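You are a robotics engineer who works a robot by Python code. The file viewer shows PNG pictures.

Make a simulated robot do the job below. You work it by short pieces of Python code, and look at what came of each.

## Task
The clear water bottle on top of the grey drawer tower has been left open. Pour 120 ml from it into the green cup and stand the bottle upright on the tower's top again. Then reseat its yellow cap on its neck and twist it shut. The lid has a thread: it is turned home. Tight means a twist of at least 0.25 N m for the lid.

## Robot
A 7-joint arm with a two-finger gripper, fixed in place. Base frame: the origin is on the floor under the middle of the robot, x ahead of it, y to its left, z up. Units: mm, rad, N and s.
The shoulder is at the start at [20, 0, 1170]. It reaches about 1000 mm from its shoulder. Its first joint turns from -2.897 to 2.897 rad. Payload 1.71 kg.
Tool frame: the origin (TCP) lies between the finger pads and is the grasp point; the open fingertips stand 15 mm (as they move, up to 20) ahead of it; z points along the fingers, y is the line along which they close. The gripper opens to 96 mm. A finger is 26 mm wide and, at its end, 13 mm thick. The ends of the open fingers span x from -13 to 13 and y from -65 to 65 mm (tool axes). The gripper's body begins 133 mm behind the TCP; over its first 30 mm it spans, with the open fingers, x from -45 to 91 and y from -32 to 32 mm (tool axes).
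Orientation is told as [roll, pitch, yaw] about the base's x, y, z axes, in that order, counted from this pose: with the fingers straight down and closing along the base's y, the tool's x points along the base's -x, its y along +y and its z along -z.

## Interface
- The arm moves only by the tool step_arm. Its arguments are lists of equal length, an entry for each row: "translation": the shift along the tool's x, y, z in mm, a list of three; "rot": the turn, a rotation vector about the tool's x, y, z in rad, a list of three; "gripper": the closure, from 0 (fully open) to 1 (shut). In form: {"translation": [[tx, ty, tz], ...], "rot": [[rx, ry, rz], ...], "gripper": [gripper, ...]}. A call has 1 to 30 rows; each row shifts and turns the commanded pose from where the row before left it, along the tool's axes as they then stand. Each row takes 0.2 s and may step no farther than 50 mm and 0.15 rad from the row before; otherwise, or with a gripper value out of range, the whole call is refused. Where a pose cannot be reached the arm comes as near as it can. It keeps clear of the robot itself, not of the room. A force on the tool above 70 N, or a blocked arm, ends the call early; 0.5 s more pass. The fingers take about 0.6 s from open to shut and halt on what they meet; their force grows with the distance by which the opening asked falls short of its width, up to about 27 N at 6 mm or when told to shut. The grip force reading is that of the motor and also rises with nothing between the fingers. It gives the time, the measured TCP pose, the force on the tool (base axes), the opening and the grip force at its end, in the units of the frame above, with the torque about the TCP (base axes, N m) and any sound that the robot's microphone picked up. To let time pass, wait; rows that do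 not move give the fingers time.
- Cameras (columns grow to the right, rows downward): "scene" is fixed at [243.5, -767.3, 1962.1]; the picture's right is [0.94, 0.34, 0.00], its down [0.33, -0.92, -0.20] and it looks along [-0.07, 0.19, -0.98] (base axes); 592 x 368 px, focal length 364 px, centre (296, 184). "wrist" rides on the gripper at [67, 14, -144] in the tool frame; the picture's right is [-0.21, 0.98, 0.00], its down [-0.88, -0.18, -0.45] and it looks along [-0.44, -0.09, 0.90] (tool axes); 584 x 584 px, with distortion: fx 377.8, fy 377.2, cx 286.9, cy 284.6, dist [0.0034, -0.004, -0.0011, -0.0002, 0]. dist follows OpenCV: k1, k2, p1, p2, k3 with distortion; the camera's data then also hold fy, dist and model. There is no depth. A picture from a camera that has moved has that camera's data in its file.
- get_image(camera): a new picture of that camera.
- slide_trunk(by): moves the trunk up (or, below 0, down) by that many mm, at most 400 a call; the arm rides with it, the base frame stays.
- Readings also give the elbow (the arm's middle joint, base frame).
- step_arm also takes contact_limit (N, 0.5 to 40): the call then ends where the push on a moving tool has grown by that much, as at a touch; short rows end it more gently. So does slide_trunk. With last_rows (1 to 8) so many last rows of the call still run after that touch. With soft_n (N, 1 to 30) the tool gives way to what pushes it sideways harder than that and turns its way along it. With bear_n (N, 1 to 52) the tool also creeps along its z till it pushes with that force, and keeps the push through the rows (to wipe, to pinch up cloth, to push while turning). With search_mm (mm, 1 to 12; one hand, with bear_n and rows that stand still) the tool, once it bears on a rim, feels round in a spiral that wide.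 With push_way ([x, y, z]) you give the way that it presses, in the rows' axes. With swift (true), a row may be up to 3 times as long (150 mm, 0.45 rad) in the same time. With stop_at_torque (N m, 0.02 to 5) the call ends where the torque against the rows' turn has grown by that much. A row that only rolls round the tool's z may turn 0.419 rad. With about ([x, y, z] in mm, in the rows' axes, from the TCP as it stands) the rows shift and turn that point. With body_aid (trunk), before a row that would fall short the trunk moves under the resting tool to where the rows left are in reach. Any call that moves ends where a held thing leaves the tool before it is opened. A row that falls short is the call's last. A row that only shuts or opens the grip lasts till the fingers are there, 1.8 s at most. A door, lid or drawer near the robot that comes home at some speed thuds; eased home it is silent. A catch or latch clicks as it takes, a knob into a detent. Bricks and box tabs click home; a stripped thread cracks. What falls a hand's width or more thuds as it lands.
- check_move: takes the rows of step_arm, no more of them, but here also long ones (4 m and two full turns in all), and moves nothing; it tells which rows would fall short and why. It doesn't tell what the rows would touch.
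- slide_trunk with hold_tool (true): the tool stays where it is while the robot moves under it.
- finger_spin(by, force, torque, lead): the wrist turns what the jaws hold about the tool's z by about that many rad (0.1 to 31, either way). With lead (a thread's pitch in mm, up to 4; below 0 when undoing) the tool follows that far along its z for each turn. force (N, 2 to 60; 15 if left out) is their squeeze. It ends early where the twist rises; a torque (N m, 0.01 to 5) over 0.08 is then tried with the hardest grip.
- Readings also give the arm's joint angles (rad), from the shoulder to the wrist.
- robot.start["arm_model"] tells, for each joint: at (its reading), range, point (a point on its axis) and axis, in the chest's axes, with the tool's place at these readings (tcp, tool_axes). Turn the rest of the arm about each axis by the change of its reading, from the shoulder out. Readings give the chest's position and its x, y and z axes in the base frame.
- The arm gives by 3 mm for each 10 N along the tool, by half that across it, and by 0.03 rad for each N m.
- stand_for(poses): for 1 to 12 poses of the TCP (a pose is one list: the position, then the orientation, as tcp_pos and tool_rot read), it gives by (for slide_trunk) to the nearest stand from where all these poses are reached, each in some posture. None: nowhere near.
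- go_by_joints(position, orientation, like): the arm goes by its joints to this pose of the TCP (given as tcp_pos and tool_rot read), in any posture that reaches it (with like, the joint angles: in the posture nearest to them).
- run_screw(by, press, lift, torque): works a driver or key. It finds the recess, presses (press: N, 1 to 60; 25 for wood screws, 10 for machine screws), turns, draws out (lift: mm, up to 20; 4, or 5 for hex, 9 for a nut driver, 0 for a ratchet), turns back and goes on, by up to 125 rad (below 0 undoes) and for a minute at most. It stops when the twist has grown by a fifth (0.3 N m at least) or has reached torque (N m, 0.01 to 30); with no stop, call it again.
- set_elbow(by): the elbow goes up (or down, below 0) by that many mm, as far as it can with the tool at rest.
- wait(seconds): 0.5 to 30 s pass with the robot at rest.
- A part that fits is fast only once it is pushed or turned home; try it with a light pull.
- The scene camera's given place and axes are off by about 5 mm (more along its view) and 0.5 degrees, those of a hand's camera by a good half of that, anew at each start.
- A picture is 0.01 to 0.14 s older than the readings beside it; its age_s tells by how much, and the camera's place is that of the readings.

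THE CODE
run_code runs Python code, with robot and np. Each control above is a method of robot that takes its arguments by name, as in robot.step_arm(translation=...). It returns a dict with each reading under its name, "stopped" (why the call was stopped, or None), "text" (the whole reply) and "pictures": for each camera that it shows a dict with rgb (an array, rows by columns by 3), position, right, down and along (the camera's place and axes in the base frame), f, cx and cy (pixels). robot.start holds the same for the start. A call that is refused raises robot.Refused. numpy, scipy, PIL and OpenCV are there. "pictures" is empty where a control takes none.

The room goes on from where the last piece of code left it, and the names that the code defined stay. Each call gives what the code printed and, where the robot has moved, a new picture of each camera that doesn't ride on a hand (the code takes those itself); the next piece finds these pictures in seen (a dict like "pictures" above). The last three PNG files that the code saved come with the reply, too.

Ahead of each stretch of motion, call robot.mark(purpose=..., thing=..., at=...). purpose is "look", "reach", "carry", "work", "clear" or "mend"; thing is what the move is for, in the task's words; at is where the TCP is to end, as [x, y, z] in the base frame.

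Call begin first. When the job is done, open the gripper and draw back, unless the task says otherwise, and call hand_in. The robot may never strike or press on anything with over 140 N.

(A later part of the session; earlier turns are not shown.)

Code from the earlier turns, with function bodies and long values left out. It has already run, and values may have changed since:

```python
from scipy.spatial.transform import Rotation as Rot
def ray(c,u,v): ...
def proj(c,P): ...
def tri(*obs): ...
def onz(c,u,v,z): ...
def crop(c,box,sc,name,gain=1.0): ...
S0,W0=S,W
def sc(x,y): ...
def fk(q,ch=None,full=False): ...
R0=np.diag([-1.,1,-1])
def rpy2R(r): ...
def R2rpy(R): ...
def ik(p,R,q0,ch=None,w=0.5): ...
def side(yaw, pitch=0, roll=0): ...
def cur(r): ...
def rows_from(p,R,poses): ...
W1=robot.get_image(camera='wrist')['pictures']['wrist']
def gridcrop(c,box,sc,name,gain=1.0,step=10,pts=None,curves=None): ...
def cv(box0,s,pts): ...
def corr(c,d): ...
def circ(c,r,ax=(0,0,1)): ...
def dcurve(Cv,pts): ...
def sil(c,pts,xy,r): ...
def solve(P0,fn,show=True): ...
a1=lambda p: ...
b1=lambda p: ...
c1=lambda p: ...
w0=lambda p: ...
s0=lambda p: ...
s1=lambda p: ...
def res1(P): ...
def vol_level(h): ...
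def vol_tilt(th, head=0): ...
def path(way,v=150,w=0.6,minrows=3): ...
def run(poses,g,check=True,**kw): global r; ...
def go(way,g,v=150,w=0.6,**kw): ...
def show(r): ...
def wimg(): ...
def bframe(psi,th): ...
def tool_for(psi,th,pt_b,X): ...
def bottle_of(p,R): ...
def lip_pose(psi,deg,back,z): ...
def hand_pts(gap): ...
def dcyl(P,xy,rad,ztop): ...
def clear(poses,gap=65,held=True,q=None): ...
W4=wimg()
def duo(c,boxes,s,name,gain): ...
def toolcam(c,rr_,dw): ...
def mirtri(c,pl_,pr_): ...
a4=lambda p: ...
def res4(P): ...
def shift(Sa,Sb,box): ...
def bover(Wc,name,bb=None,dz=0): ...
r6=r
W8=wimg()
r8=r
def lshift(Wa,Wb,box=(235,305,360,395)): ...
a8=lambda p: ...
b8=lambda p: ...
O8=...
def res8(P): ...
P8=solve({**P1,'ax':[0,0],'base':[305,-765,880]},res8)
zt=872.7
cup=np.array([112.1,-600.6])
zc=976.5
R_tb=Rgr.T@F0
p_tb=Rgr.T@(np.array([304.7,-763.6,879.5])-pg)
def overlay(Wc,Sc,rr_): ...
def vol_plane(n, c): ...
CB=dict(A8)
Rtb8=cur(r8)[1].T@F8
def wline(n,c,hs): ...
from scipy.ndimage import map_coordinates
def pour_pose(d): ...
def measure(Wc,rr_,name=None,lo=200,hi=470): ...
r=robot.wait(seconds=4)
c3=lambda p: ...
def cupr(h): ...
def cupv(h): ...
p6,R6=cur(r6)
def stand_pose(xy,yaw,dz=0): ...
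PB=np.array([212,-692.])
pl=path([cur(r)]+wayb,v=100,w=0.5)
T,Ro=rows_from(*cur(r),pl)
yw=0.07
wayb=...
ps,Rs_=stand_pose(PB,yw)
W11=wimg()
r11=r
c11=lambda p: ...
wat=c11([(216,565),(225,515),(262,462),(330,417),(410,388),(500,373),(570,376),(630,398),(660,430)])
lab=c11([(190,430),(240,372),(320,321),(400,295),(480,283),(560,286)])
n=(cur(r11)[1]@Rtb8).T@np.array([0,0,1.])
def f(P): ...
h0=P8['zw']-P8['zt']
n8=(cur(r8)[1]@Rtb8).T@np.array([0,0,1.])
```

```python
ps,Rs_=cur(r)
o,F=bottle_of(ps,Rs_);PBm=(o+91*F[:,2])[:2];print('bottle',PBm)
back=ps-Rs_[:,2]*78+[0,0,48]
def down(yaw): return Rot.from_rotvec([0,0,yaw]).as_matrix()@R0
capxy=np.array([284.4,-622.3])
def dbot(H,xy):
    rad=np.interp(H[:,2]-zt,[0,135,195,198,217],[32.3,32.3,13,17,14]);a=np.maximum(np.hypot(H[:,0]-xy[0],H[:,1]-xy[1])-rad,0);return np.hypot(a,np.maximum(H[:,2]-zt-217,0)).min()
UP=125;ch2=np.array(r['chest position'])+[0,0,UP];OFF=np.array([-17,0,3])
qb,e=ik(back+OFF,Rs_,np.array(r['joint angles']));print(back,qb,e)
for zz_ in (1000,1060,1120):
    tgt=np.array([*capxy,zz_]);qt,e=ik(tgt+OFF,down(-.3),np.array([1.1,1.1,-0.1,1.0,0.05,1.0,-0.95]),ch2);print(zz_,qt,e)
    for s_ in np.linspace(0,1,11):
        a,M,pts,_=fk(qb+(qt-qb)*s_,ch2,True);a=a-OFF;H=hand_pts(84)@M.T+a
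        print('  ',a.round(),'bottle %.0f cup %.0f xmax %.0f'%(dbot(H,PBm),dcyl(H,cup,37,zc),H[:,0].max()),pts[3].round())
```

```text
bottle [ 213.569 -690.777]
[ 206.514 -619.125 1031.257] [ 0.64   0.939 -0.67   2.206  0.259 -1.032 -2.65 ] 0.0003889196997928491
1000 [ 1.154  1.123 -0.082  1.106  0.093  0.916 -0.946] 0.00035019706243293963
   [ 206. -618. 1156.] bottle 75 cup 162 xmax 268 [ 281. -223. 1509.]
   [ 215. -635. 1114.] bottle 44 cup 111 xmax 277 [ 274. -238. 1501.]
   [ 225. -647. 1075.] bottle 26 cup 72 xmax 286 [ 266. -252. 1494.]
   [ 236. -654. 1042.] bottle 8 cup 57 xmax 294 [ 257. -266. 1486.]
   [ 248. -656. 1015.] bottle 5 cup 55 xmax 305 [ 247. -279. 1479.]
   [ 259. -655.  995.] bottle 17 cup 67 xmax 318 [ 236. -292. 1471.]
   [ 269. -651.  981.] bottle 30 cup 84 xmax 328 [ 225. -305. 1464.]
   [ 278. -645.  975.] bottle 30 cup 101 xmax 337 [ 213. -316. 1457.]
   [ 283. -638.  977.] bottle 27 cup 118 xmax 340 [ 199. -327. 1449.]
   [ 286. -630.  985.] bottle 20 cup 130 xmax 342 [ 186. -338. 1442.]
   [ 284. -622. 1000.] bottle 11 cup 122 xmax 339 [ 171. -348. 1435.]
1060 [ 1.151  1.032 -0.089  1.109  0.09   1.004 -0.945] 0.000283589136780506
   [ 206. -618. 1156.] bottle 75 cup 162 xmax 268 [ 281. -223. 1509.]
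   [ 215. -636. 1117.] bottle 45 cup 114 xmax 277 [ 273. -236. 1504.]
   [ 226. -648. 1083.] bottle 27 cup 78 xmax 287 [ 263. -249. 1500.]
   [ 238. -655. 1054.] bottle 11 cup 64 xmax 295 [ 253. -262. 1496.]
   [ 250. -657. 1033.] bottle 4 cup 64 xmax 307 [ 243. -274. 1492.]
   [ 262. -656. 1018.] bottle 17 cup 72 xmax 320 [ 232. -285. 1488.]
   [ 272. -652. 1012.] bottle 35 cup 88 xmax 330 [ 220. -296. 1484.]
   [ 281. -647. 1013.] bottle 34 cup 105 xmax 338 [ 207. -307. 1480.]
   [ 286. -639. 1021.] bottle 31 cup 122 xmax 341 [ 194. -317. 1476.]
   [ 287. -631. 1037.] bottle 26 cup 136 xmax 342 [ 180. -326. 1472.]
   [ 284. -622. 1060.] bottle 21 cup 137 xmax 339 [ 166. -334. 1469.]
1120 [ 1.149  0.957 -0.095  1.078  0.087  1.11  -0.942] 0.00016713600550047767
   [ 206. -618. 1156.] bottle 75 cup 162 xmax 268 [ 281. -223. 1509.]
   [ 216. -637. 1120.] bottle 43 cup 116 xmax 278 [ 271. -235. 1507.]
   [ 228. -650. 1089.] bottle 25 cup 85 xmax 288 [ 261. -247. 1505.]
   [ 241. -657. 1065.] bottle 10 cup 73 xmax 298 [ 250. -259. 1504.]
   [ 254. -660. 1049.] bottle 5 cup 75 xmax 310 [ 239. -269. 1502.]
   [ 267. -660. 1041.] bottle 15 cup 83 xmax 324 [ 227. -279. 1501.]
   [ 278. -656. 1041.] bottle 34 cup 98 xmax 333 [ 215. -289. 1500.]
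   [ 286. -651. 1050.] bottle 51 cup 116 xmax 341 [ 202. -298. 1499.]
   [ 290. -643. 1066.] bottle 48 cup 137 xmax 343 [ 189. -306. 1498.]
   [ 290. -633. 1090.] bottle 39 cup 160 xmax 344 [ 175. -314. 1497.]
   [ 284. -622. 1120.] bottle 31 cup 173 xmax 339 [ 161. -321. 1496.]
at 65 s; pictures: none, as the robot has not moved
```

```python
ch1=np.array(r['chest position'])
for end,pit,yaw_ in (([250,-590,1060],0.6,0.3),([262,-595,1060],0.75,0.35)):
    wr=[(ps-Rs_[:,2]*52+[0,0,28],Rs_),(np.array(end,float),side(yaw_,pit))]
    plr=path([cur(r)]+wr,v=130,w=0.6);q=np.array(r['joint angles'])
    for i,(p_,R_) in enumerate(plr):
        gap=84 if i<6 else 50
        H=hand_pts(gap)@R_.T+p_;q,e=ik(p_+OFF,R_,q);print(p_.round(),gap,'bottle %.0f cup %.0f'%(dbot(H,PBm),dcyl(H,cup,37,zc)),q.round(2),fk(q,full=True)[2][3].round())
    tgt=np.array([*capxy,1000.]);qt,e=ik(tgt+OFF,down(-.35),np.array([1.1,0.95,-0.15,1.1,0.05,1.0,-0.95]),ch1);print(qt,e)
    for s_ in np.linspace(0,1,11):
        a,M,pts,_=fk(q+(qt-q)*s_,ch1,True);a=a-OFF;H=hand_pts(50)@M.T+a
        print('  ',a.round(),'bottle %.0f cup %.0f xmax %.0f'%(dbot(H,PBm),dcyl(H,cup,37,zc),H[:,0].max()),pts[3].round())
for yaw_ in (-.2,-.35,-.5,-.7):
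    print(yaw_,[round(dbot(hand_pts(48)@down(yaw_).T+[*capxy,z_],PBm)) for z_ in (893,920,950,980,1010,1050)])
```

```text
[ 211. -688.  969.] 84 bottle 9 cup 14 [ 0.75  1.13 -0.63  1.94  0.28 -0.97 -2.63] [ 282. -274. 1313.]
[ 209. -675.  979.] 84 bottle 9 cup 12 [ 0.73  1.1  -0.63  1.99  0.27 -0.99 -2.63] [ 283. -267. 1325.]
[ 208. -660.  991.] 84 bottle 11 cup 16 [ 0.71  1.06 -0.64  2.05  0.27 -1.01 -2.63] [ 285. -257. 1339.]
[ 208. -644. 1005.] 84 bottle 19 cup 23 [ 0.68  1.02 -0.65  2.11  0.27 -1.02 -2.63] [ 285. -245. 1356.]
[ 212. -628. 1020.] 84 bottle 30 cup 34 [ 0.66  0.95 -0.66  2.17  0.22 -1.   -2.64] [ 279. -231. 1380.]
[ 222. -614. 1034.] 84 bottle 36 cup 47 [ 0.66  0.85 -0.67  2.21  0.09 -0.91 -2.66] [ 261. -216. 1414.]
[ 233. -602. 1046.] 50 bottle 40 cup 69 [ 0.67  0.74 -0.65  2.21 -0.06 -0.78 -2.66] [ 236. -202. 1447.]
[ 244. -594. 1055.] 50 bottle 46 cup 81 [ 0.71  0.66 -0.62  2.19 -0.19 -0.65 -2.64] [ 212. -193. 1471.]
[ 250. -590. 1060.] 50 bottle 50 cup 88 [ 0.74  0.61 -0.58  2.17 -0.28 -0.56 -2.62] [ 197. -189. 1483.]
[ 1.135  0.953 -0.125  1.074  0.113  1.121 -0.906] 0.0002870592510292089
   [ 250. -589. 1059.] bottle 51 cup 87 xmax 298 [ 196. -188. 1482.]
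   [ 245. -611. 1045.] bottle 29 cup 73 xmax 291 [ 198. -201. 1472.]
   [ 243. -629. 1032.] bottle 12 cup 66 xmax 289 [ 198. -215. 1462.]
   [ 242. -642. 1020.] bottle 2 cup 65 xmax 289 [ 197. -229. 1452.]
   [ 243. -650. 1009.] bottle 1 cup 64 xmax 301 [ 196. -243. 1442.]
   [ 246. -654. 1000.] bottle 5 cup 66 xmax 315 [ 193. -256. 1431.]
   [ 252. -654.  993.] bottle 6 cup 74 xmax 326 [ 189. -269. 1419.]
   [ 259. -650.  989.] bottle 7 cup 86 xmax 335 [ 184. -282. 1408.]
   [ 267. -643.  988.] bottle 9 cup 102 xmax 339 [ 179. -295. 1396.]
   [ 276. -634.  992.] bottle 12 cup 118 xmax 341 [ 172. -307. 1384.]
   [ 284. -622. 1000.] bottle 22 cup 119 xmax 339 [ 164. -319. 1372.]
[ 211. -688.  969.] 84 bottle 9 cup 14 [ 0.75  1.13 -0.63  1.94  0.28 -0.97 -2.63] [ 282. -274. 1313.]
[ 209. -676.  978.] 84 bottle 10 cup 12 [ 0.73  1.11 -0.63  1.99  0.27 -0.99 -2.63] [ 283. -267. 1324.]
[ 209. -662.  990.] 84 bottle 10 cup 15 [ 0.71  1.07 -0.64  2.04  0.27 -1.   -2.63] [ 285. -258. 1338.]
[ 208. -647. 1002.] 84 bottle 16 cup 21 [ 0.69  1.03 -0.65  2.1   0.27 -1.02 -2.63] [ 285. -247. 1352.]
[ 210. -635. 1014.] 84 bottle 28 cup 29 [ 0.67  0.98 -0.66  2.15  0.25 -1.01 -2.64] [ 283. -237. 1368.]
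[ 215. -623. 1026.] 84 bottle 31 cup 39 [ 0.66  0.91 -0.67  2.18  0.17 -0.95 -2.65] [ 273. -225. 1394.]
[ 224. -613. 1037.] 50 bottle 31 cup 58 [ 0.66  0.81 -0.66  2.2   0.05 -0.84 -2.66] [ 254. -212. 1425.]
[ 236. -605. 1046.] 50 bottle 36 cup 70 [ 0.69  0.72 -0.64  2.18 -0.09 -0.69 -2.66] [ 228. -201. 1454.]
[ 247. -599. 1053.] 50 bottle 39 cup 82 [ 0.75  0.63 -0.57  2.14 -0.25 -0.53 -2.63] [ 201. -195. 1476.]
[ 256. -596. 1057.] 50 bottle 42 cup 91 [ 0.84  0.57 -0.47  2.09 -0.4  -0.38 -2.58] [ 174. -196. 1490.]
[ 262. -595. 1060.] 50 bottle 44 cup 97 [ 0.92  0.55 -0.37  2.05 -0.49 -0.29 -2.54] [ 156. -199. 1496.]
[ 1.135  0.953 -0.125  1.074  0.113  1.121 -0.906] 0.0002870592510292089
   [ 262. -594. 1059.] bottle 45 cup 96 xmax 310 [ 155. -198. 1496.]
   [ 252. -616. 1051.] bottle 25 cup 82 xmax 298 [ 159. -211. 1486.]
   [ 244. -633. 1043.] bottle 13 cup 72 xmax 291 [ 163. -224. 1475.]
   [ 240. -645. 1034.] bottle 4 cup 67 xmax 289 [ 166. -237. 1464.]
   [ 238. -652. 1026.] bottle 2 cup 65 xmax 300 [ 168. -250. 1452.]
   [ 239. -655. 1018.] bottle 2 cup 61 xmax 312 [ 169. -262. 1440.]
   [ 243. -654. 1011.] bottle 0 cup 65 xmax 321 [ 169. -274. 1427.]
   [ 250. -650. 1004.] bottle 0 cup 77 xmax 330 [ 169. -286. 1414.]
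   [ 260. -643. 1000.] bottle 2 cup 94 xmax 334 [ 168. -297. 1400.]
   [ 271. -633.  999.] bottle 8 cup 113 xmax 338 [ 166. -308. 1386.]
   [ 284. -622. 1000.] bottle 22 cup 119 xmax 339 [ 164. -319. 1372.]
-0.2 [21, 26, 26, 26, 26, 33]
-0.35 [23, 23, 23, 23, 23, 30]
-0.5 [22, 22, 22, 22, 22, 29]
-0.7 [24, 24, 24, 24, 24, 31]
at 65 s; pictures: none, as the robot has not moved
```

```python
def simrows(poses,q,gaps,ch=None):
    for i,(p_,R_) in enumerate(poses):
        gap=gaps[min(i,len(gaps)-1)]
        H=hand_pts(gap)@R_.T+p_;q,e=ik(p_+OFF,R_,q,ch);print(p_.round(),gap,'bottle %.0f cup %.0f xmax %.0f'%(dbot(H,PBm),dcyl(H,cup,37,zc),H[:,0].max()),q.round(2),fk(q,ch,True)[2][3].round())
    return q
def simj(q,qt,gap,ch=None):
    for s_ in np.linspace(0,1,9):
        a,M,pts,_=fk(q+(qt-q)*s_,ch,True);a=a-OFF;H=hand_pts(gap)@M.T+a
        print('  J',a.round(),'bottle %.0f cup %.0f xmax %.0f'%(dbot(H,PBm),dcyl(H,cup,37,zc),H[:,0].max()),pts[3].round())
wr=[(ps-Rs_[:,2]*52+[0,0,28],Rs_),(np.array([272,-590,1040.]),side(.36,.72))]
plr=path([cur(r)]+wr,v=130,w=0.6)
q=simrows(plr,np.array(r['joint angles']),[84]*6+[50])
mid=np.array([293,-598,985.]);Rm=side(.42,1.3,0.75)
qm,e=ik(mid+OFF,Rm,np.array([1.0,0.8,-0.25,1.5,0.1,0.5,-1.9]));print(qm,e);simj(q,qm,50)
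q=simrows(path([(mid,Rm),(np.array([*capxy,930.]),down(-.2))],v=120,w=0.9),qm,[50])
```

```text
[ 211. -687.  970.] 84 bottle 9 cup 14 xmax 272 [ 0.75  1.13 -0.63  1.94  0.28 -0.97 -2.63] [ 282. -274. 1314.]
[ 209. -674.  981.] 84 bottle 9 cup 13 xmax 271 [ 0.73  1.1  -0.64  2.    0.27 -0.99 -2.63] [ 283. -266. 1327.]
[ 208. -658.  994.] 84 bottle 11 cup 17 xmax 270 [ 0.71  1.06 -0.64  2.06  0.27 -1.01 -2.63] [ 284. -255. 1342.]
[ 208. -643. 1006.] 84 bottle 20 cup 23 xmax 270 [ 0.68  1.02 -0.65  2.12  0.27 -1.02 -2.63] [ 285. -244. 1356.]
[ 212. -629. 1016.] 84 bottle 29 cup 31 xmax 274 [ 0.66  0.96 -0.66  2.16  0.23 -1.   -2.64] [ 281. -233. 1376.]
[ 222. -616. 1025.] 84 bottle 31 cup 40 xmax 285 [ 0.66  0.88 -0.66  2.2   0.12 -0.92 -2.66] [ 268. -220. 1404.]
[ 237. -605. 1032.] 50 bottle 33 cup 62 xmax 283 [ 0.67  0.78 -0.65  2.2  -0.02 -0.79 -2.66] [ 246. -208. 1435.]
[ 252. -597. 1037.] 50 bottle 37 cup 76 xmax 299 [ 0.71  0.7  -0.6   2.17 -0.18 -0.63 -2.64] [ 221. -201. 1460.]
[ 264. -592. 1039.] 50 bottle 42 cup 87 xmax 313 [ 0.78  0.64 -0.52  2.12 -0.32 -0.49 -2.6 ] [ 197. -200. 1475.]
[ 272. -590. 1040.] 50 bottle 46 cup 95 xmax 321 [ 0.84  0.61 -0.44  2.09 -0.42 -0.4  -2.56] [ 181. -203. 1482.]
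[ 1.175  0.763  0.009  1.549 -0.002  0.558 -2.409] 0.000997025250680153
  J [ 272. -590. 1040.] bottle 46 cup 95 xmax 321 [ 181. -203. 1482.]
  J [ 268. -602. 1029.] bottle 31 cup 85 xmax 316 [ 178. -213. 1477.]
  J [ 265. -610. 1019.] bottle 21 cup 79 xmax 312 [ 175. -224. 1471.]
  J [ 264. -614. 1009.] bottle 18 cup 75 xmax 310 [ 171. -234. 1465.]
  J [ 265. -616. 1000.] bottle 21 cup 75 xmax 311 [ 166. -244. 1459.]
  J [ 269. -615.  993.] bottle 27 cup 79 xmax 315 [ 160. -254. 1453.]
  J [ 275. -611.  987.] bottle 36 cup 83 xmax 321 [ 154. -264. 1447.]
  J [ 283. -605.  985.] bottle 49 cup 90 xmax 329 [ 147. -274. 1441.]
  J [ 293. -598.  985.] bottle 51 cup 100 xmax 340 [ 139. -283. 1435.]
[ 293. -599.  983.] 50 bottle 51 cup 99 xmax 339 [ 1.16  0.77 -0.01  1.54  0.01  0.57 -2.36] [ 143. -283. 1433.]
[ 292. -600.  980.] 50 bottle 49 cup 99 xmax 338 [ 1.14  0.78 -0.04  1.52  0.03  0.59 -2.29] [ 150. -284. 1429.]
[ 291. -602.  975.] 50 bottle 43 cup 100 xmax 336 [ 1.11  0.81 -0.08  1.49  0.06  0.62 -2.18] [ 159. -286. 1422.]
[ 291. -605.  970.] 50 bottle 39 cup 102 xmax 340 [ 1.08  0.83 -0.13  1.45  0.09  0.66 -2.06] [ 169. -288. 1414.]
[ 290. -607.  964.] 50 bottle 27 cup 105 xmax 343 [ 1.06  0.86 -0.17  1.41  0.13  0.71 -1.93] [ 178. -292. 1404.]
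[ 289. -610.  958.] 50 bottle 17 cup 108 xmax 344 [ 1.04  0.9  -0.21  1.36  0.17  0.77 -1.79] [ 185. -296. 1392.]
[ 288. -613.  951.] 50 bottle 16 cup 113 xmax 343 [ 1.03  0.93 -0.25  1.3   0.21  0.83 -1.66] [ 192. -301. 1380.]
[ 287. -616.  945.] 50 bottle 21 cup 110 xmax 344 [ 1.02  0.97 -0.28  1.25  0.25  0.88 -1.53] [ 196. -307. 1368.]
[ 286. -618.  940.] 50 bottle 26 cup 107 xmax 342 [ 1.02  1.   -0.3   1.2   0.28  0.93 -1.41] [ 198. -313. 1357.]
[ 285. -620.  935.] 50 bottle 29 cup 103 xmax 341 [ 1.02  1.03 -0.32  1.16  0.31  0.97 -1.31] [ 199. -317. 1348.]
[ 285. -621.  932.] 50 bottle 27 cup 100 xmax 340 [ 1.03  1.05 -0.33  1.13  0.34  1.   -1.23] [ 200. -321. 1340.]
[ 284. -622.  930.] 50 bottle 25 cup 98 xmax 339 [ 1.03  1.06 -0.34  1.12  0.35  1.02 -1.19] [ 200. -323. 1336.]
at 65 s; pictures: none, as the robot has not moved
```

```python
wr=[(ps-Rs_[:,2]*54+[0,0,29],Rs_),(np.array([275,-582,1038.]),side(.38,.74))]
robot.mark(purpose='clear',thing='clear water bottle',at=[275,-582,1038])
r=robot.step_arm(translation=[[0,0,0]]*2,rot=[[0,0,0]]*2,gripper=[0.11,0.11]);show(r)
if r['finger_gap']>80:
    plr=path([cur(r)]+wr,v=130,w=0.6)
    run(plr,[0.11]*7+[0.48]*(len(plr)-7));show(r)
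W12=wimg();r12=r
A=corr(W12,P8['dw'])
gridcrop(W12,(0,0,584,584),2,'a.png',1.2,step=50,curves=[proj(A,circ([*PBm,z_],r_))[::4] for z_,r_ in ((P8['zl1'],32),(P8['zl0'],32),(zt+3,29.8))]+[proj(A,circ([*capxy,zt+13],15.8))[::5]])
```

```text
{'t': 65.8, 'stopped': None, 'tcp_pos': [212.1, -694.5, 963.9], 'tool_rot': [0.01, 1.322, 1.648], 'wrist_force': [0.4, -1.1, -0.5], 'mean force': [-0.25, 0.01, -0.16], 'torque': [0.02, -0.02, -0.01], 'finger_gap': 85.3, 'grip_force': 0.0, 'joint angles': [0.761, 1.145, -0.621, 1.911, 0.281, -0.958, -2.621], 'elbow': [279.2, -276.9, 1309.1]}
{'t': 68.5, 'stopped': None, 'tcp_pos': [272.0, -580.7, 1038.2], 'tool_rot': [0.004, 0.83, 1.954], 'wrist_force': [0.1, 0.7, 0.5], 'torque': [-0.02, 0.01, 0.02], 'finger_gap': 49.1, 'grip_force': 0.1, 'joint angles': [0.855, 0.585, -0.422, 2.1, -0.48, -0.394, -2.529], 'elbow': [171.5, -199.1, 1482.9]}
at 68 s; pictures: scene, a.png
```

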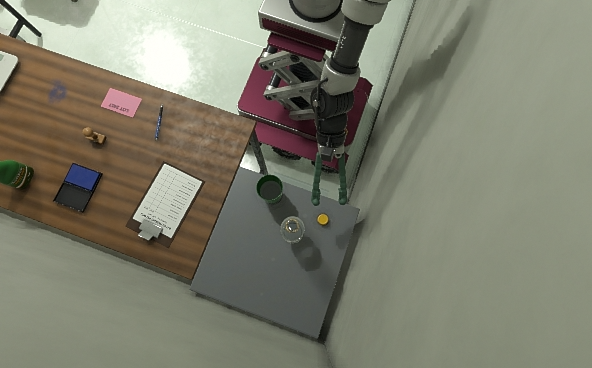

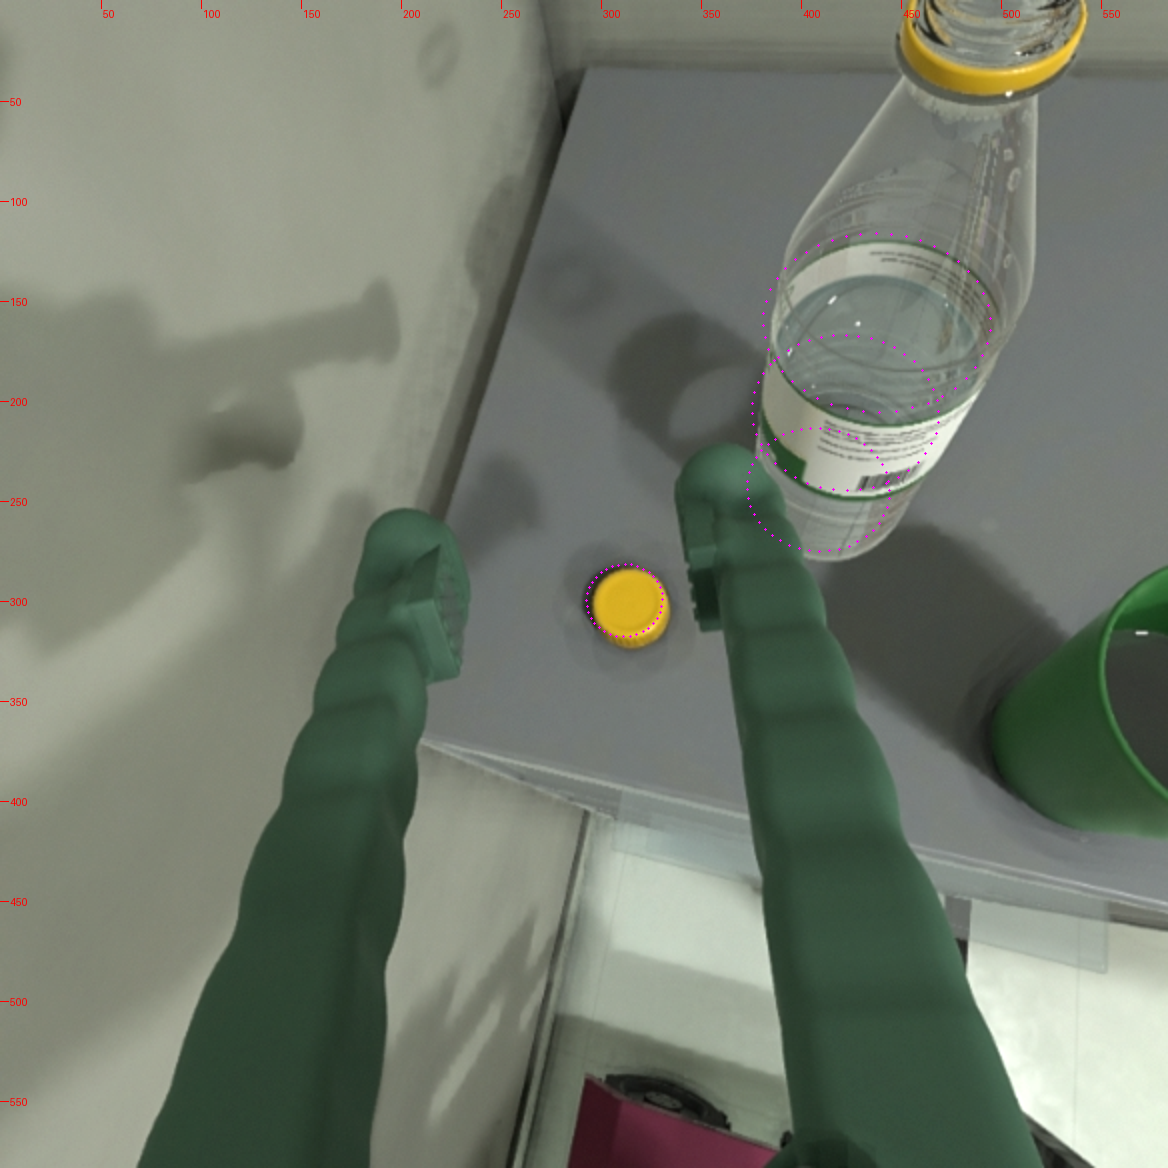

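```python
q=np.array(r['joint angles']);OFF=fk(q,np.array(r['chest position']))[0]-cur(r)[0];print(OFF)
PBm=np.array([211.5,-688.])
mid=np.array([296,-588,985.]);Rm=down(0.45)@Rot.from_rotvec([0,0,0]).as_matrix()
Rm=Rot.from_rotvec(0.22*np.array([-np.cos(.42),-np.sin(.42),0])).as_matrix()@Rm
print(Rm[:,2],Rm[:,0])
qm,e=ik(mid+OFF,Rm,np.array([1.05,0.8,-0.15,1.5,0.05,0.55,-1.75]));print(qm,e);simj(q,qm,50)
_=simrows(path([(mid,Rm),(np.array([*capxy,925.]),down(-.2))],v=100,w=0.7),qm,[50])
```

```text
[-15.773   0.918   4.673]
[ 0.089 -0.199 -0.976] [-0.901 -0.434  0.007]
[ 1.084  0.768 -0.111  1.528  0.132  0.632 -1.704] 0.00011717457252562572
  J [ 272. -582. 1039.] bottle 50 cup 94 xmax 321 [ 174. -201. 1487.]
  J [ 264. -598. 1031.] bottle 33 cup 81 xmax 311 [ 174. -210. 1481.]
  J [ 258. -608. 1022.] bottle 24 cup 72 xmax 304 [ 174. -219. 1475.]
  J [ 255. -614. 1013.] bottle 26 cup 69 xmax 301 [ 173. -229. 1468.]
  J [ 255. -615. 1004.] bottle 30 cup 65 xmax 301 [ 171. -238. 1462.]
  J [ 260. -613.  996.] bottle 40 cup 68 xmax 309 [ 170. -247. 1455.]
  J [ 268. -607.  990.] bottle 49 cup 80 xmax 319 [ 167. -256. 1448.]
  J [ 280. -599.  986.] bottle 58 cup 99 xmax 330 [ 164. -265. 1441.]
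  J [ 296. -588.  985.] bottle 55 cup 123 xmax 339 [ 161. -274. 1434.]
[ 295. -591.  980.] 50 bottle 51 cup 124 xmax 339 [ 1.08  0.79 -0.13  1.5   0.14  0.66 -1.66] [ 165. -277. 1428.]
[ 293. -596.  972.] 50 bottle 45 cup 125 xmax 339 [ 1.06  0.82 -0.16  1.45  0.16  0.7  -1.58] [ 172. -284. 1416.]
[ 291. -602.  961.] 50 bottle 40 cup 120 xmax 340 [ 1.05  0.87 -0.19  1.38  0.19  0.77 -1.48] [ 179. -293. 1400.]
[ 289. -608.  949.] 50 bottle 38 cup 113 xmax 339 [ 1.05  0.93 -0.22  1.31  0.21  0.84 -1.37] [ 186. -304. 1382.]
[ 287. -615.  938.] 50 bottle 33 cup 104 xmax 339 [ 1.05  0.98 -0.24  1.23  0.24  0.91 -1.27] [ 189. -314. 1363.]
[ 285. -620.  930.] 50 bottle 29 cup 97 xmax 339 [ 1.06  1.03 -0.26  1.16  0.26  0.97 -1.19] [ 191. -323. 1347.]
[ 284. -622.  925.] 50 bottle 26 cup 94 xmax 339 [ 1.06  1.05 -0.27  1.12  0.27  1.   -1.15] [ 191. -327. 1338.]
at 68 s; pictures: none, as the robot has not moved
```

```python
robot.mark(purpose='reach',thing='yellow cap',at=[284,-622,893])
r=robot.go_by_joints(position=mid.tolist(),orientation=R2rpy(Rm).tolist(),like=qm.tolist());show(r)
W13=wimg();r13=r
if not r['stopped'] and abs(r['joint angles'][5]-qm[5])<0.3:
    go([(np.array([283.5,-620.5,925.]),down(-.2))],0.48,v=100,w=0.7);show(r)
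W14=wimg();r14=r
for Wc,nm in ((W13,'a.png'),(W14,'b.png')):
    A=corr(Wc,P8['dw'])
    gridcrop(Wc,(0,0,584,584),2,nm,1.2,step=50,curves=[proj(A,circ([*capxy,zt+13],15.8))[::5]])
```

```text
{'t': 70.6, 'stopped': None, 'tcp_pos': [294.2, -587.8, 985.3], 'tool_rot': [-0.222, 0.007, 0.45], 'wrist_force': [0.0, 0.2, -0.8], 'torque': [-0.02, 0.01, 0.02], 'finger_gap': 49.1, 'grip_force': 0.1, 'joint angles': [1.098, 0.766, -0.101, 1.529, 0.15, 0.628, -1.724], 'elbow': [152.3, -274.6, 1435.7]}
{'t': 72.6, 'stopped': None, 'tcp_pos': [285.9, -622.2, 925.0], 'tool_rot': [0.002, 0.004, -0.198], 'wrist_force': [1.0, 0.4, 0.3], 'torque': [-0.04, 0.02, 0.02], 'finger_gap': 49.1, 'grip_force': 0.1, 'joint angles': [1.068, 1.054, -0.26, 1.117, 0.284, 1.0, -1.157], 'elbow': [188.9, -328.1, 1336.6]}
at 73 s; pictures: scene, a.png, b.png
```

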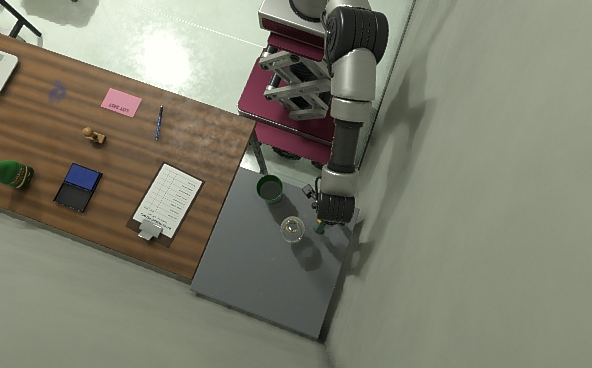

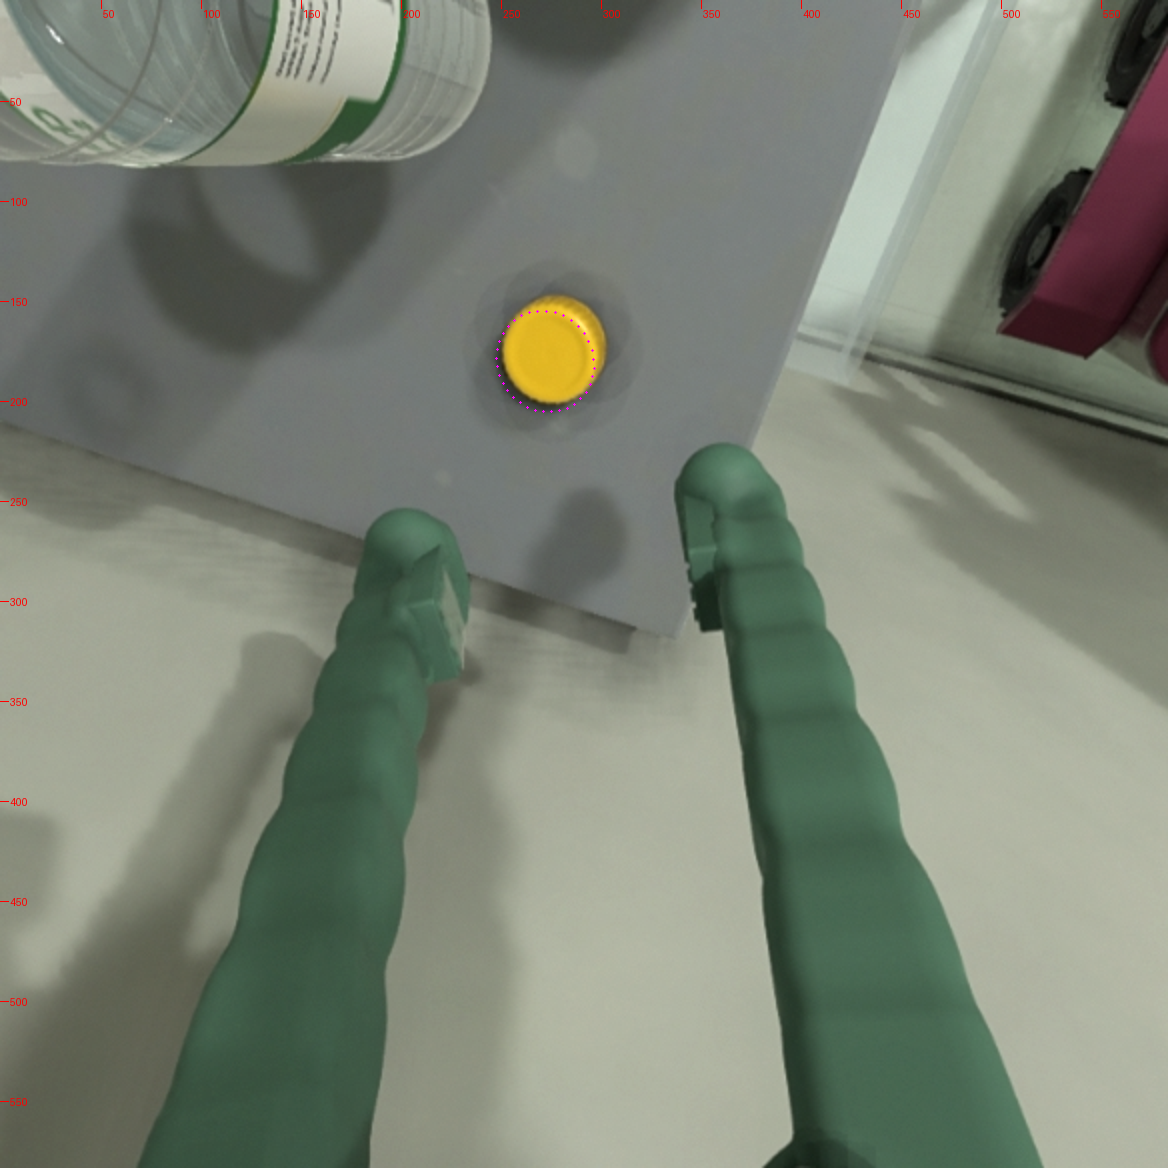

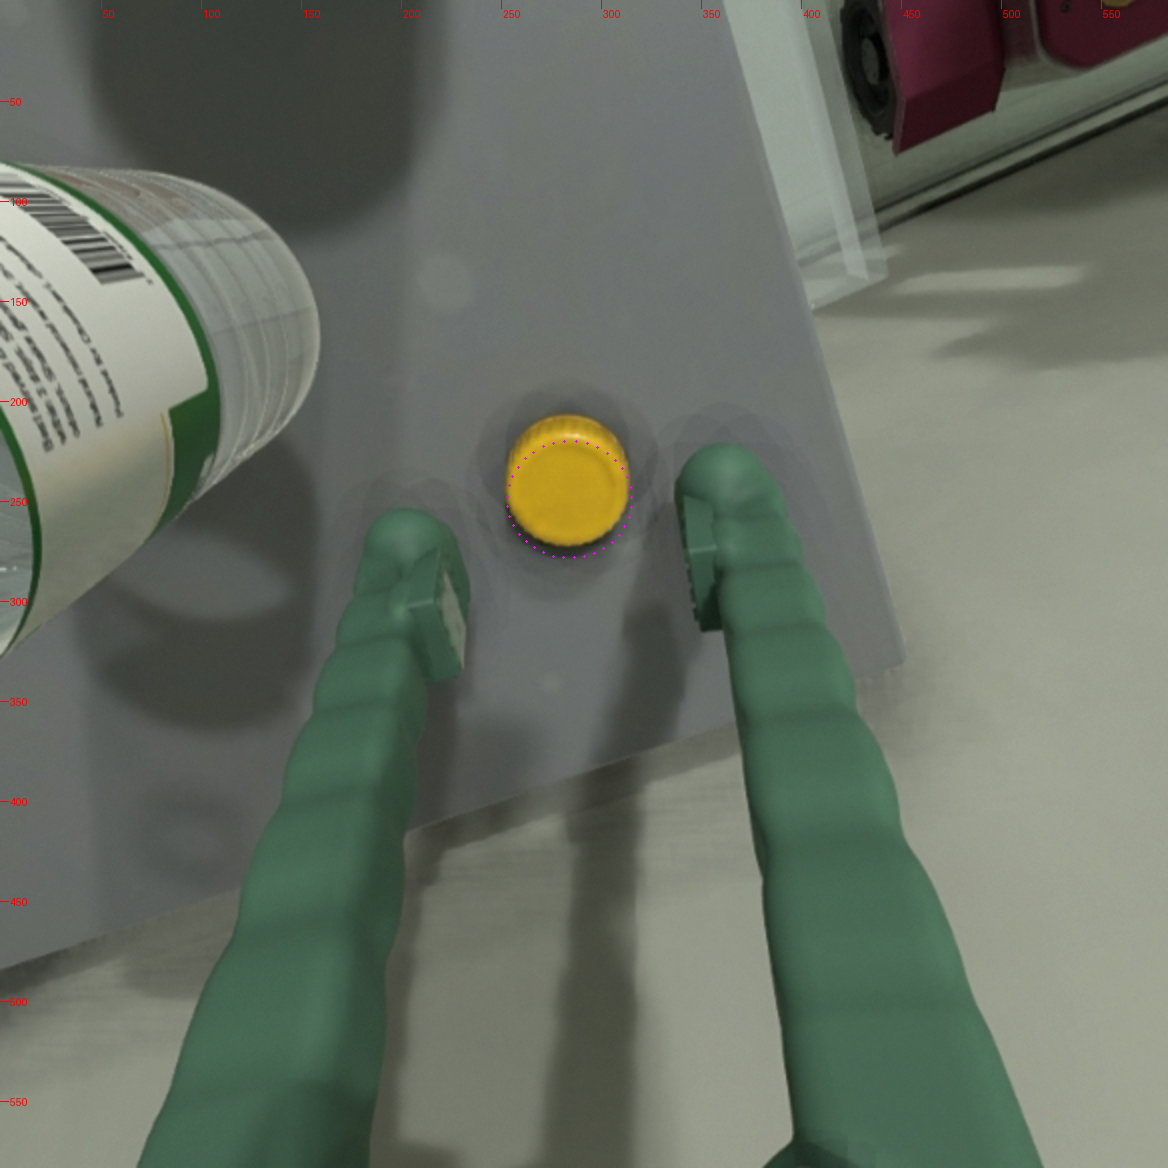

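```python
from scipy.spatial import ConvexHull
def yellow_contour(Wc,guess,n=40):
    I=Wc['rgb'].astype(np.float32);Y=(I[...,0]-I[...,2])/(I[...,0]+I[...,2]+20)
    Yb=(I[...,0]+I[...,1])/2-I[...,2]
    pts=[]
    for a in np.linspace(0,2*np.pi,n,endpoint=False):
        t=np.arange(0,60,0.1);u=guess[0]+t*np.cos(a);v=guess[1]+t*np.sin(a)
        y=map_coordinates(Yb,[v,u],order=1);i=np.argmax(y<25)
        th=(y[max(i-35,0)]+y[min(i+20,len(y)-1)])/2;j=max(i-35,0)+np.argmax(y[max(i-35,0):]<th)
        pts.append((u[j],v[j]))
    return np.array(pts)
def cap_outline(c,o,ax,rc,hc,ch=1.5):
    uv=proj(c,np.vstack([circ(o,rc,ax)[::3],circ(o+np.array(ax)*(hc-ch),rc,ax)[::3],circ(o+np.array(ax)*hc,rc-ch,ax)[::3]]))
    h=ConvexHull(uv).vertices;return uv[np.r_[h,h[0]]]
views={'0':(W0,(252,350)),'1':(W1,(248,469)),'4':(W4,(351,502)),'12':(W12,(315,303)),'13':(W13,(277,174)),'14':(W14,(284,240))}
CT={k:yellow_contour(v[0],v[1]) for k,v in views.items()}
spots={'sa':{'0':w0([(383,702)])[0],'1':c1([(922,715)])[0],'13':(287.5,76),'14':(221.5,140)},'sb':{'0':w0([(412,1112)])[0],'1':c1([(100,132)])[0],'13':(221,238.5),'14':(274.5,341)},
       'cor':{'0':(304.5,386),'13':(338.5,318.5),'14':(452.5,331)}}
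def res14(P):
    o=dict(pw=P['dw']/np.array([2.5,2.5,3,5,5,5]))
    for k,(Wc,_) in views.items():
        A=corr(corr(Wc,P['dw']),P['e'+k]);o['e'+k]=P['e'+k]/np.array([.6,.6,.6,3,3,3])
        o['c'+k]=0.6*dcurve(cap_outline(A,np.array([*P['cap'],P['zt']]),(0,0,1),P['rc'],P['hc']),CT[k])
        for s_,ob in spots.items():
            if k in ob: o[s_+k]=0.8*(proj(A,[*P[s_],P['zt']])[0]-ob[k])
    A=corr(corr(W0,P['dw']),P['e0']);A1_=corr(corr(W1,P['dw']),P['e1'])
    return o
P14=solve(dict(dw=P8['dw'],cap=capxy,zt=zt,rc=15.8,hc=13,sa=P8['sa'],sb=P8['sb'],cor=[373,-557],**{'e'+k:np.zeros(6) for k in views}),res14)
A=corr(corr(W14,P14['dw']),P14['e14'])
gridcrop(W14,(170,190,400,350),5,'a.png',1.2,step=20,curves=[CT['14']])
```

```text
dw [ 1.  -1.9  1.1  2.6  0.3  0.5] +- [0.9 1.  1.9 3.2 3.3 4.3]
cap [ 279.5 -619.7] +- [1.4 1. ]
zt 879.9 +- 2.9
rc 15.1 +- 0.2
hc 13.8 +- 1.0
sa [ 225.6 -627.4] +- [1.2 1.2]
sb [ 337.5 -650.8] +- [2.  1.3]
cor [ 372.3 -551.8] +- [2.3 1.1]
e0 [ 0.  -0.  -0.   0.5  0.1 -0.5] +- [0.6 0.6 0.6 2.3 2.3 2.9]
e1 [-0.1  0.1 -0.1 -0.7 -1.   0.3] +- [0.5 0.6 0.6 2.3 2.5 2.8]
e4 [-0.  -0.1  0.1  0.8 -0.1 -0.1] +- [0.5 0.6 0.6 2.5 2.6 2.9]
e12 [ 0.2 -0.1 -0.   0.4  1.2 -0.1] +- [0.6 0.6 0.6 2.4 2.5 3. ]
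e13 [-0.   0.   0.  -0.3 -0.4  0.6] +- [0.5 0.5 0.6 2.4 2.4 2.8]
e14 [ 0.  -0.   0.   0.2  0.3 -0.1] +- [0.5 0.6 0.6 2.7 2.7 2.8]
{'pw': 0.44, 'e0': 0.09, 'c0': 0.16, 'sa0': 0.21, 'sb0': 0.18, 'cor0': 0.72, 'e1': 0.21, 'c1': 0.09, 'sa1': 0.22, 'sb1': 0.0, 'e4': 0.14, 'c4': 0.09, 'e12': 0.21, 'c12': 0.12, 'e13': 0.11, 'c13': 0.11, 'sa13': 0.1, 'sb13': 0.1, 'cor13': 0.56, 'e14': 0.06, 'c14': 0.14, 'sa14': 0.22, 'sb14': 0.07, 'cor14': 0.21}
at 73 s; pictures: a.png
```

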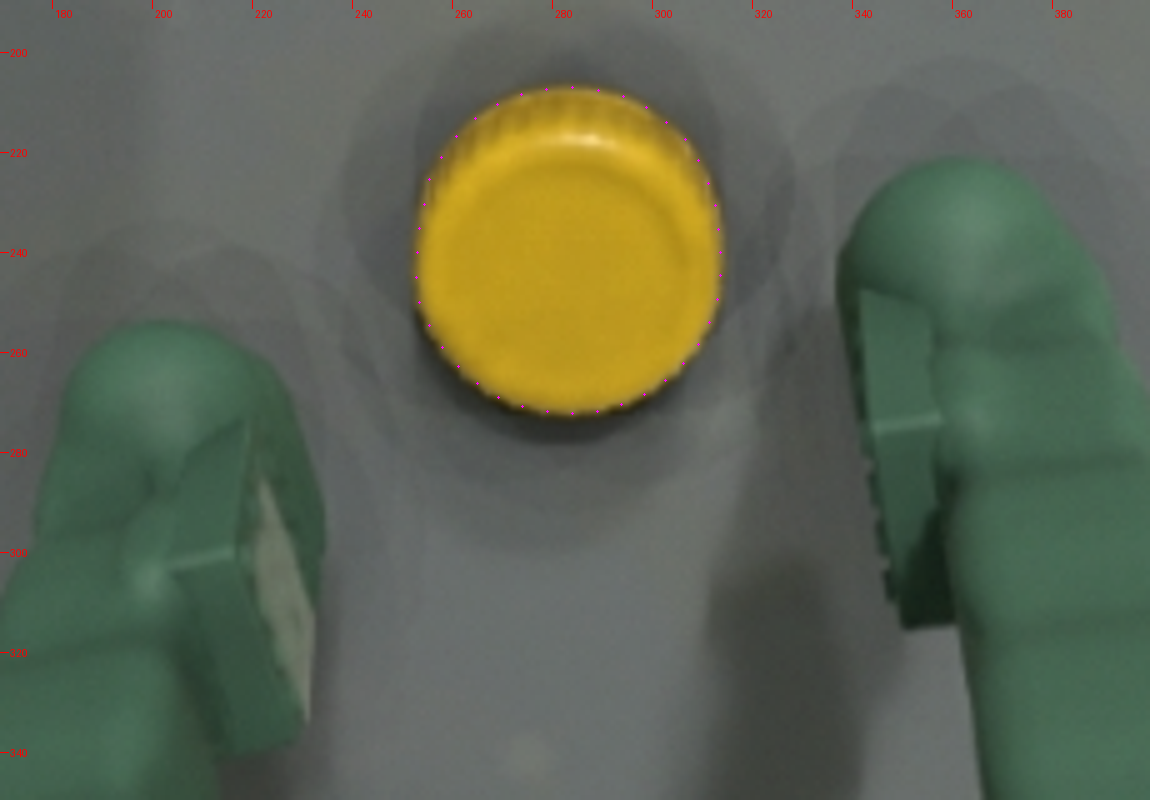

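```python
Rc=down(-.2);p_,R_=cur(r)
xy=np.array([280.2,-620.1])
poses=[(np.r_[p_[:2]+(xy-p_[:2])*min(1,(925-z_)/14),z_],Rc) for z_ in (921,916,911,907,904,902,900,898,896,894,892,890,888)]
poses.append((np.r_[xy,889.5],Rc))
robot.mark(purpose='reach',thing='yellow cap',at=[280,-620,897])
run(poses,0.48,contact_limit=2.5,last_rows=1);print(r['text'])
W15=wimg();r15=r
gridcrop(W15,(170,190,400,350),5,'a.png',1.2,step=20)
```

```text
t: 75.7
tcp_pos: [279.9, -617.8, 901.6]
tool_rot: [0.0, 0.002, -0.196]
wrist_force: [-0.5, -0.4, -0.4]
torque: [-0.02, -0.02, 0.02]
finger_gap: 49.1
grip_force: 0.1
joint angles: [1.077, 1.075, -0.25, 1.148, 0.288, 0.948, -1.171]
elbow: [187.3, -332.4, 1327.8]
joints allow a turn about the tool's z of: [4.538, -2.443]
a touch in row 10; it went on from row 14
trunk travel left (down, up): [-250.0, 136.0]
chest position: [19.7, 0.7, 1170.1]
chest axes: [[0.9999, 0.0, -0.0166], [0.0, 1.0, 0.0], [0.0166, 0.0, 0.9999]]
at 76 s; pictures: scene, a.png
```

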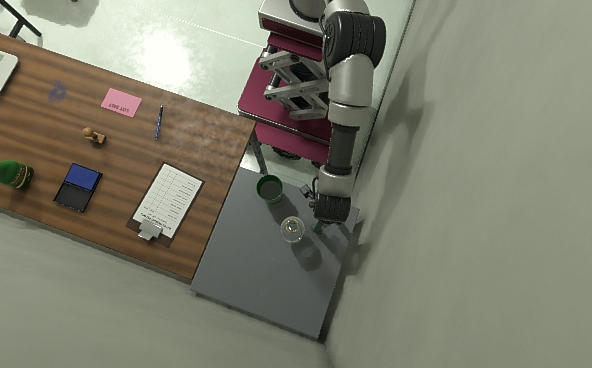

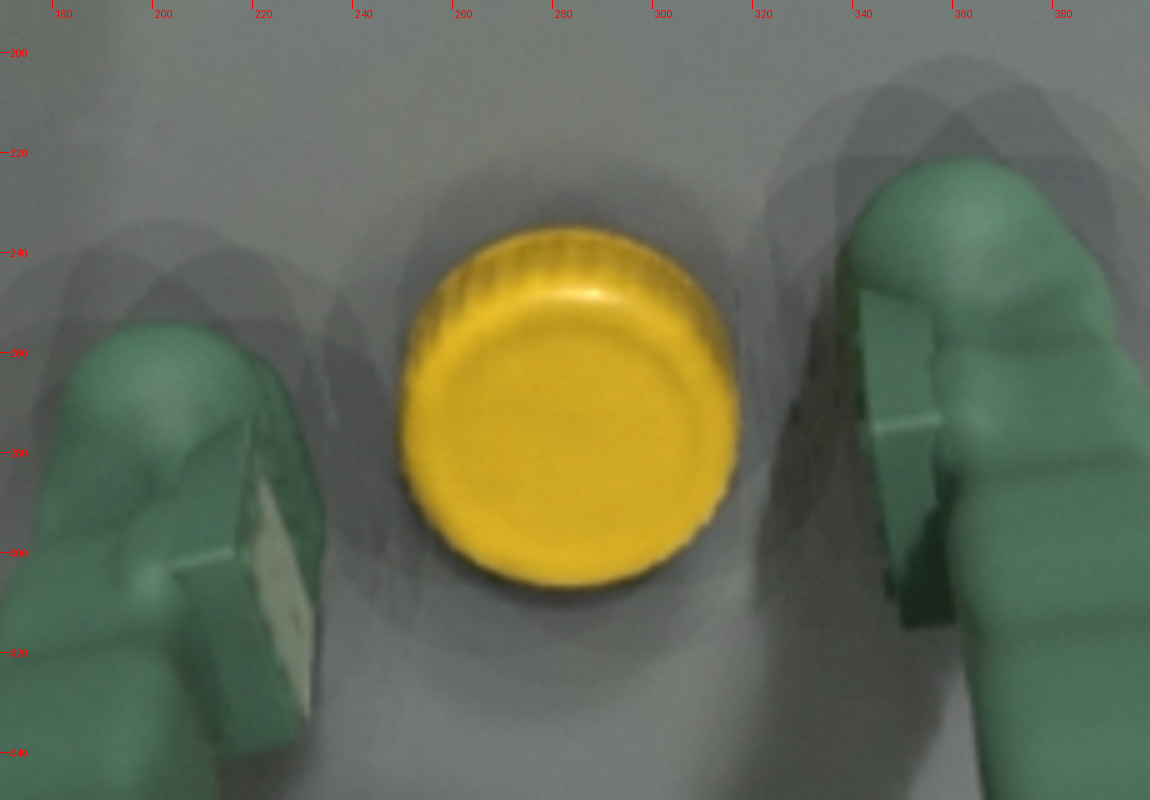

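```python
views['15']=(W15,(283,271));CT['15']=yellow_contour(W15,(283,271))
P15=solve({**P14,'e15':np.zeros(6)},res14)
p_,R_=cur(r15)
A=corr(corr(W15,P15['dw']),P15['e15'])
print('cap in tool',R_.T@(np.array([*P15['cap'],P15['zt']])-p_))
Tc=toolcam(W15,r15,P15['dw'])
Pc=solve(dict(c=[0,0,20]),lambda P:dict(a=dcurve(cap_outline(Tc,np.array(P['c']),(0,0,-1),P15['rc'],P15['hc']),CT['15'])))
# pad corners: midline of the two fingers
for nm,pl_,pr_ in (('front',(248,420),(862,290)),('rear top',(231,553),(876,428)),('rear low',(298,742),(903,628))):
    print(nm,mirtri(Tc,cv((170,190),5,[pl_])[0],cv((170,190),5,[pr_])[0]))
```

```text
dw [ 0.9 -1.8  1.   2.7  0.4  0.6] +- [0.9 1.  1.8 3.2 3.2 4.2]
cap [ 279.6 -619.7] +- [1.3 0.9]
zt 879.7 +- 2.7
rc 15.1 +- 0.2
hc 13.9 +- 0.8
sa [ 225.7 -627.5] +- [1.1 1.1]
sb [ 337.7 -650.8] +- [1.8 1.2]
cor [ 372.5 -551.7] +- [2.1 1. ]
e0 [ 0.  -0.  -0.   0.5  0.2 -0.5] +- [0.6 0.6 0.6 2.3 2.2 2.9]
e1 [-0.1  0.1 -0.1 -0.7 -1.   0.3] +- [0.5 0.6 0.6 2.3 2.4 2.8]
e4 [ 0.  -0.1  0.1  0.8 -0.  -0.1] +- [0.5 0.6 0.6 2.4 2.6 2.9]
e12 [ 0.1 -0.1 -0.   0.4  1.  -0.1] +- [0.6 0.6 0.6 2.4 2.5 3. ]
e13 [ 0.   0.   0.  -0.3 -0.3  0.7] +- [0.5 0.5 0.6 2.4 2.4 2.8]
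e14 [ 0.1 -0.1  0.   0.3  0.5 -0.1] +- [0.5 0.5 0.6 2.5 2.5 2.8]
e15 [-0.1  0.  -0.  -0.1 -0.2  0. ] +- [0.5 0.5 0.6 2.6 2.6 3. ]
{'pw': 0.43, 'e0': 0.11, 'c0': 0.16, 'sa0': 0.18, 'sb0': 0.19, 'cor0': 0.73, 'e1': 0.21, 'c1': 0.09, 'sa1': 0.24, 'sb1': 0.01, 'e4': 0.14, 'c4': 0.09, 'e12': 0.18, 'c12': 0.12, 'e13': 0.11, 'c13': 0.11, 'sa13': 0.1, 'sb13': 0.1, 'cor13': 0.56, 'e14': 0.11, 'c14': 0.14, 'sa14': 0.23, 'sb14': 0.08, 'cor14': 0.2, 'e15': 0.07, 'c15': 0.19}
cap in tool [-0.119 -1.963 21.939]
c [-0.2 -1.9 22.2] +- [0.3 0.1 0.7]
{'a': 0.31}
front (array([14.4, 24.2, -7.3]), np.float64(0.3))
rear top (array([ 13.4,  22.1, -28.5]), np.float64(0.1))
rear low (array([ -2.1,  21.8, -28.9]), np.float64(0.2))
at 76 s; pictures: none, as the robot has not moved
```

```python
r=robot.step_arm(translation=[[0,0,0.7],[0,0,0],[0,0,0]],rot=[[0,0,0]]*3,gripper=[0.62,1,1]);show(r)
W16=wimg();r16=r
robot.mark(purpose='carry',thing='yellow cap',at=[211,-688,1125])
if 26<r['finger_gap']<36:
    r=robot.step_arm(translation=[[0,0,-2],[0,0,-4],[0,0,-5]],rot=[[0,0,0]]*3,gripper=[1]*3);show(r)
W17=wimg();r17=r
duo(W16,[(205,205,365,345)],5,'a.png',1.2);duo(W17,[(205,205,365,345)],5,'b.png',1.2)
```

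```text
{'t': 77.5, 'stopped': None, 'tcp_pos': [279.5, -619.0, 900.6], 'tool_rot': [0.001, 0.003, -0.203], 'wrist_force': [-0.1, -0.1, 1.2], 'mean force': [0.04, -0.1, 1.17], 'torque': [0.0, 0.03, 0.03], 'finger_gap': 30.8, 'grip_force': 26.1, 'joint angles': [1.077, 1.077, -0.25, 1.145, 0.29, 0.949, -1.164], 'elbow': [188.8, -332.2, 1327.0]}
{'t': 78.4, 'stopped': None, 'tcp_pos': [279.2, -618.3, 912.1], 'tool_rot': [0.001, 0.001, -0.203], 'wrist_force': [0.3, 0.1, 0.5], 'torque': [-0.04, 0.03, 0.01], 'finger_gap': 30.8, 'grip_force': 26.8, 'joint angles': [1.077, 1.056, -0.251, 1.154, 0.286, 0.96, -1.166], 'elbow': [187.2, -327.4, 1335.4]}
at 78 s; pictures: scene, a.png, b.png
```

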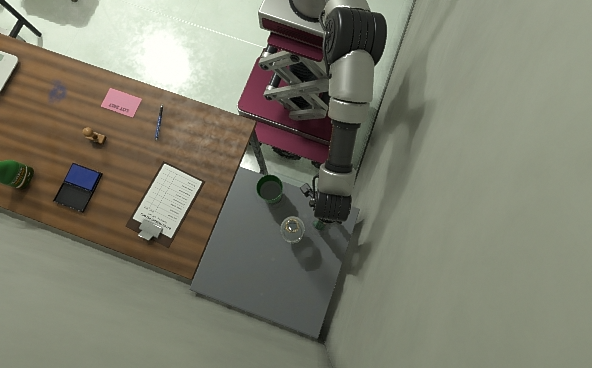

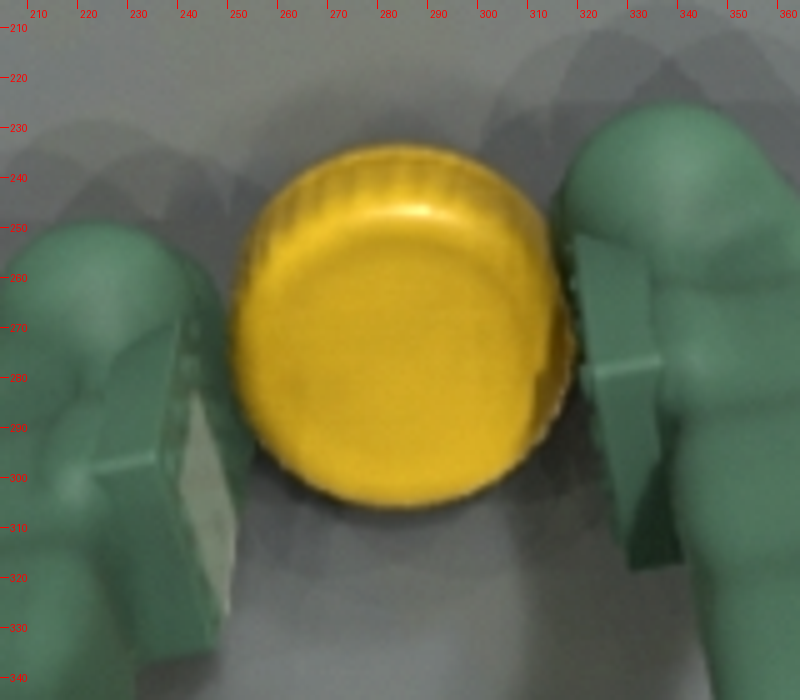

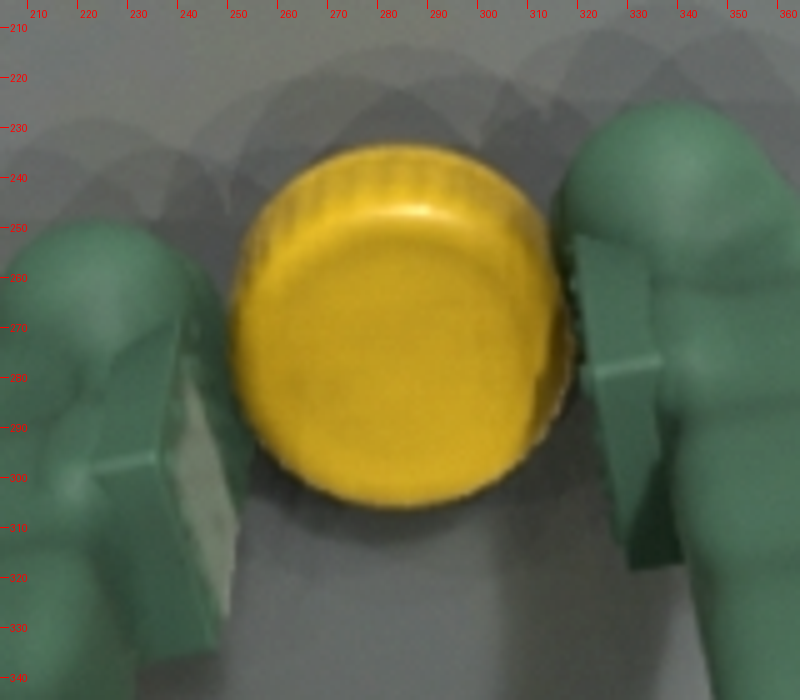

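```python
gridcrop(W12,(360,0,584,290),4,'a.png',1.3,step=20)
gridcrop(W12,(480,270,584,430),7,'b.png',1.6,step=20)
S17=seen['scene'];gridcrop(S17,(250,168,315,248),13,'c.png',1.6)
```

```text
at 78 s; pictures: a.png, b.png, c.png
```

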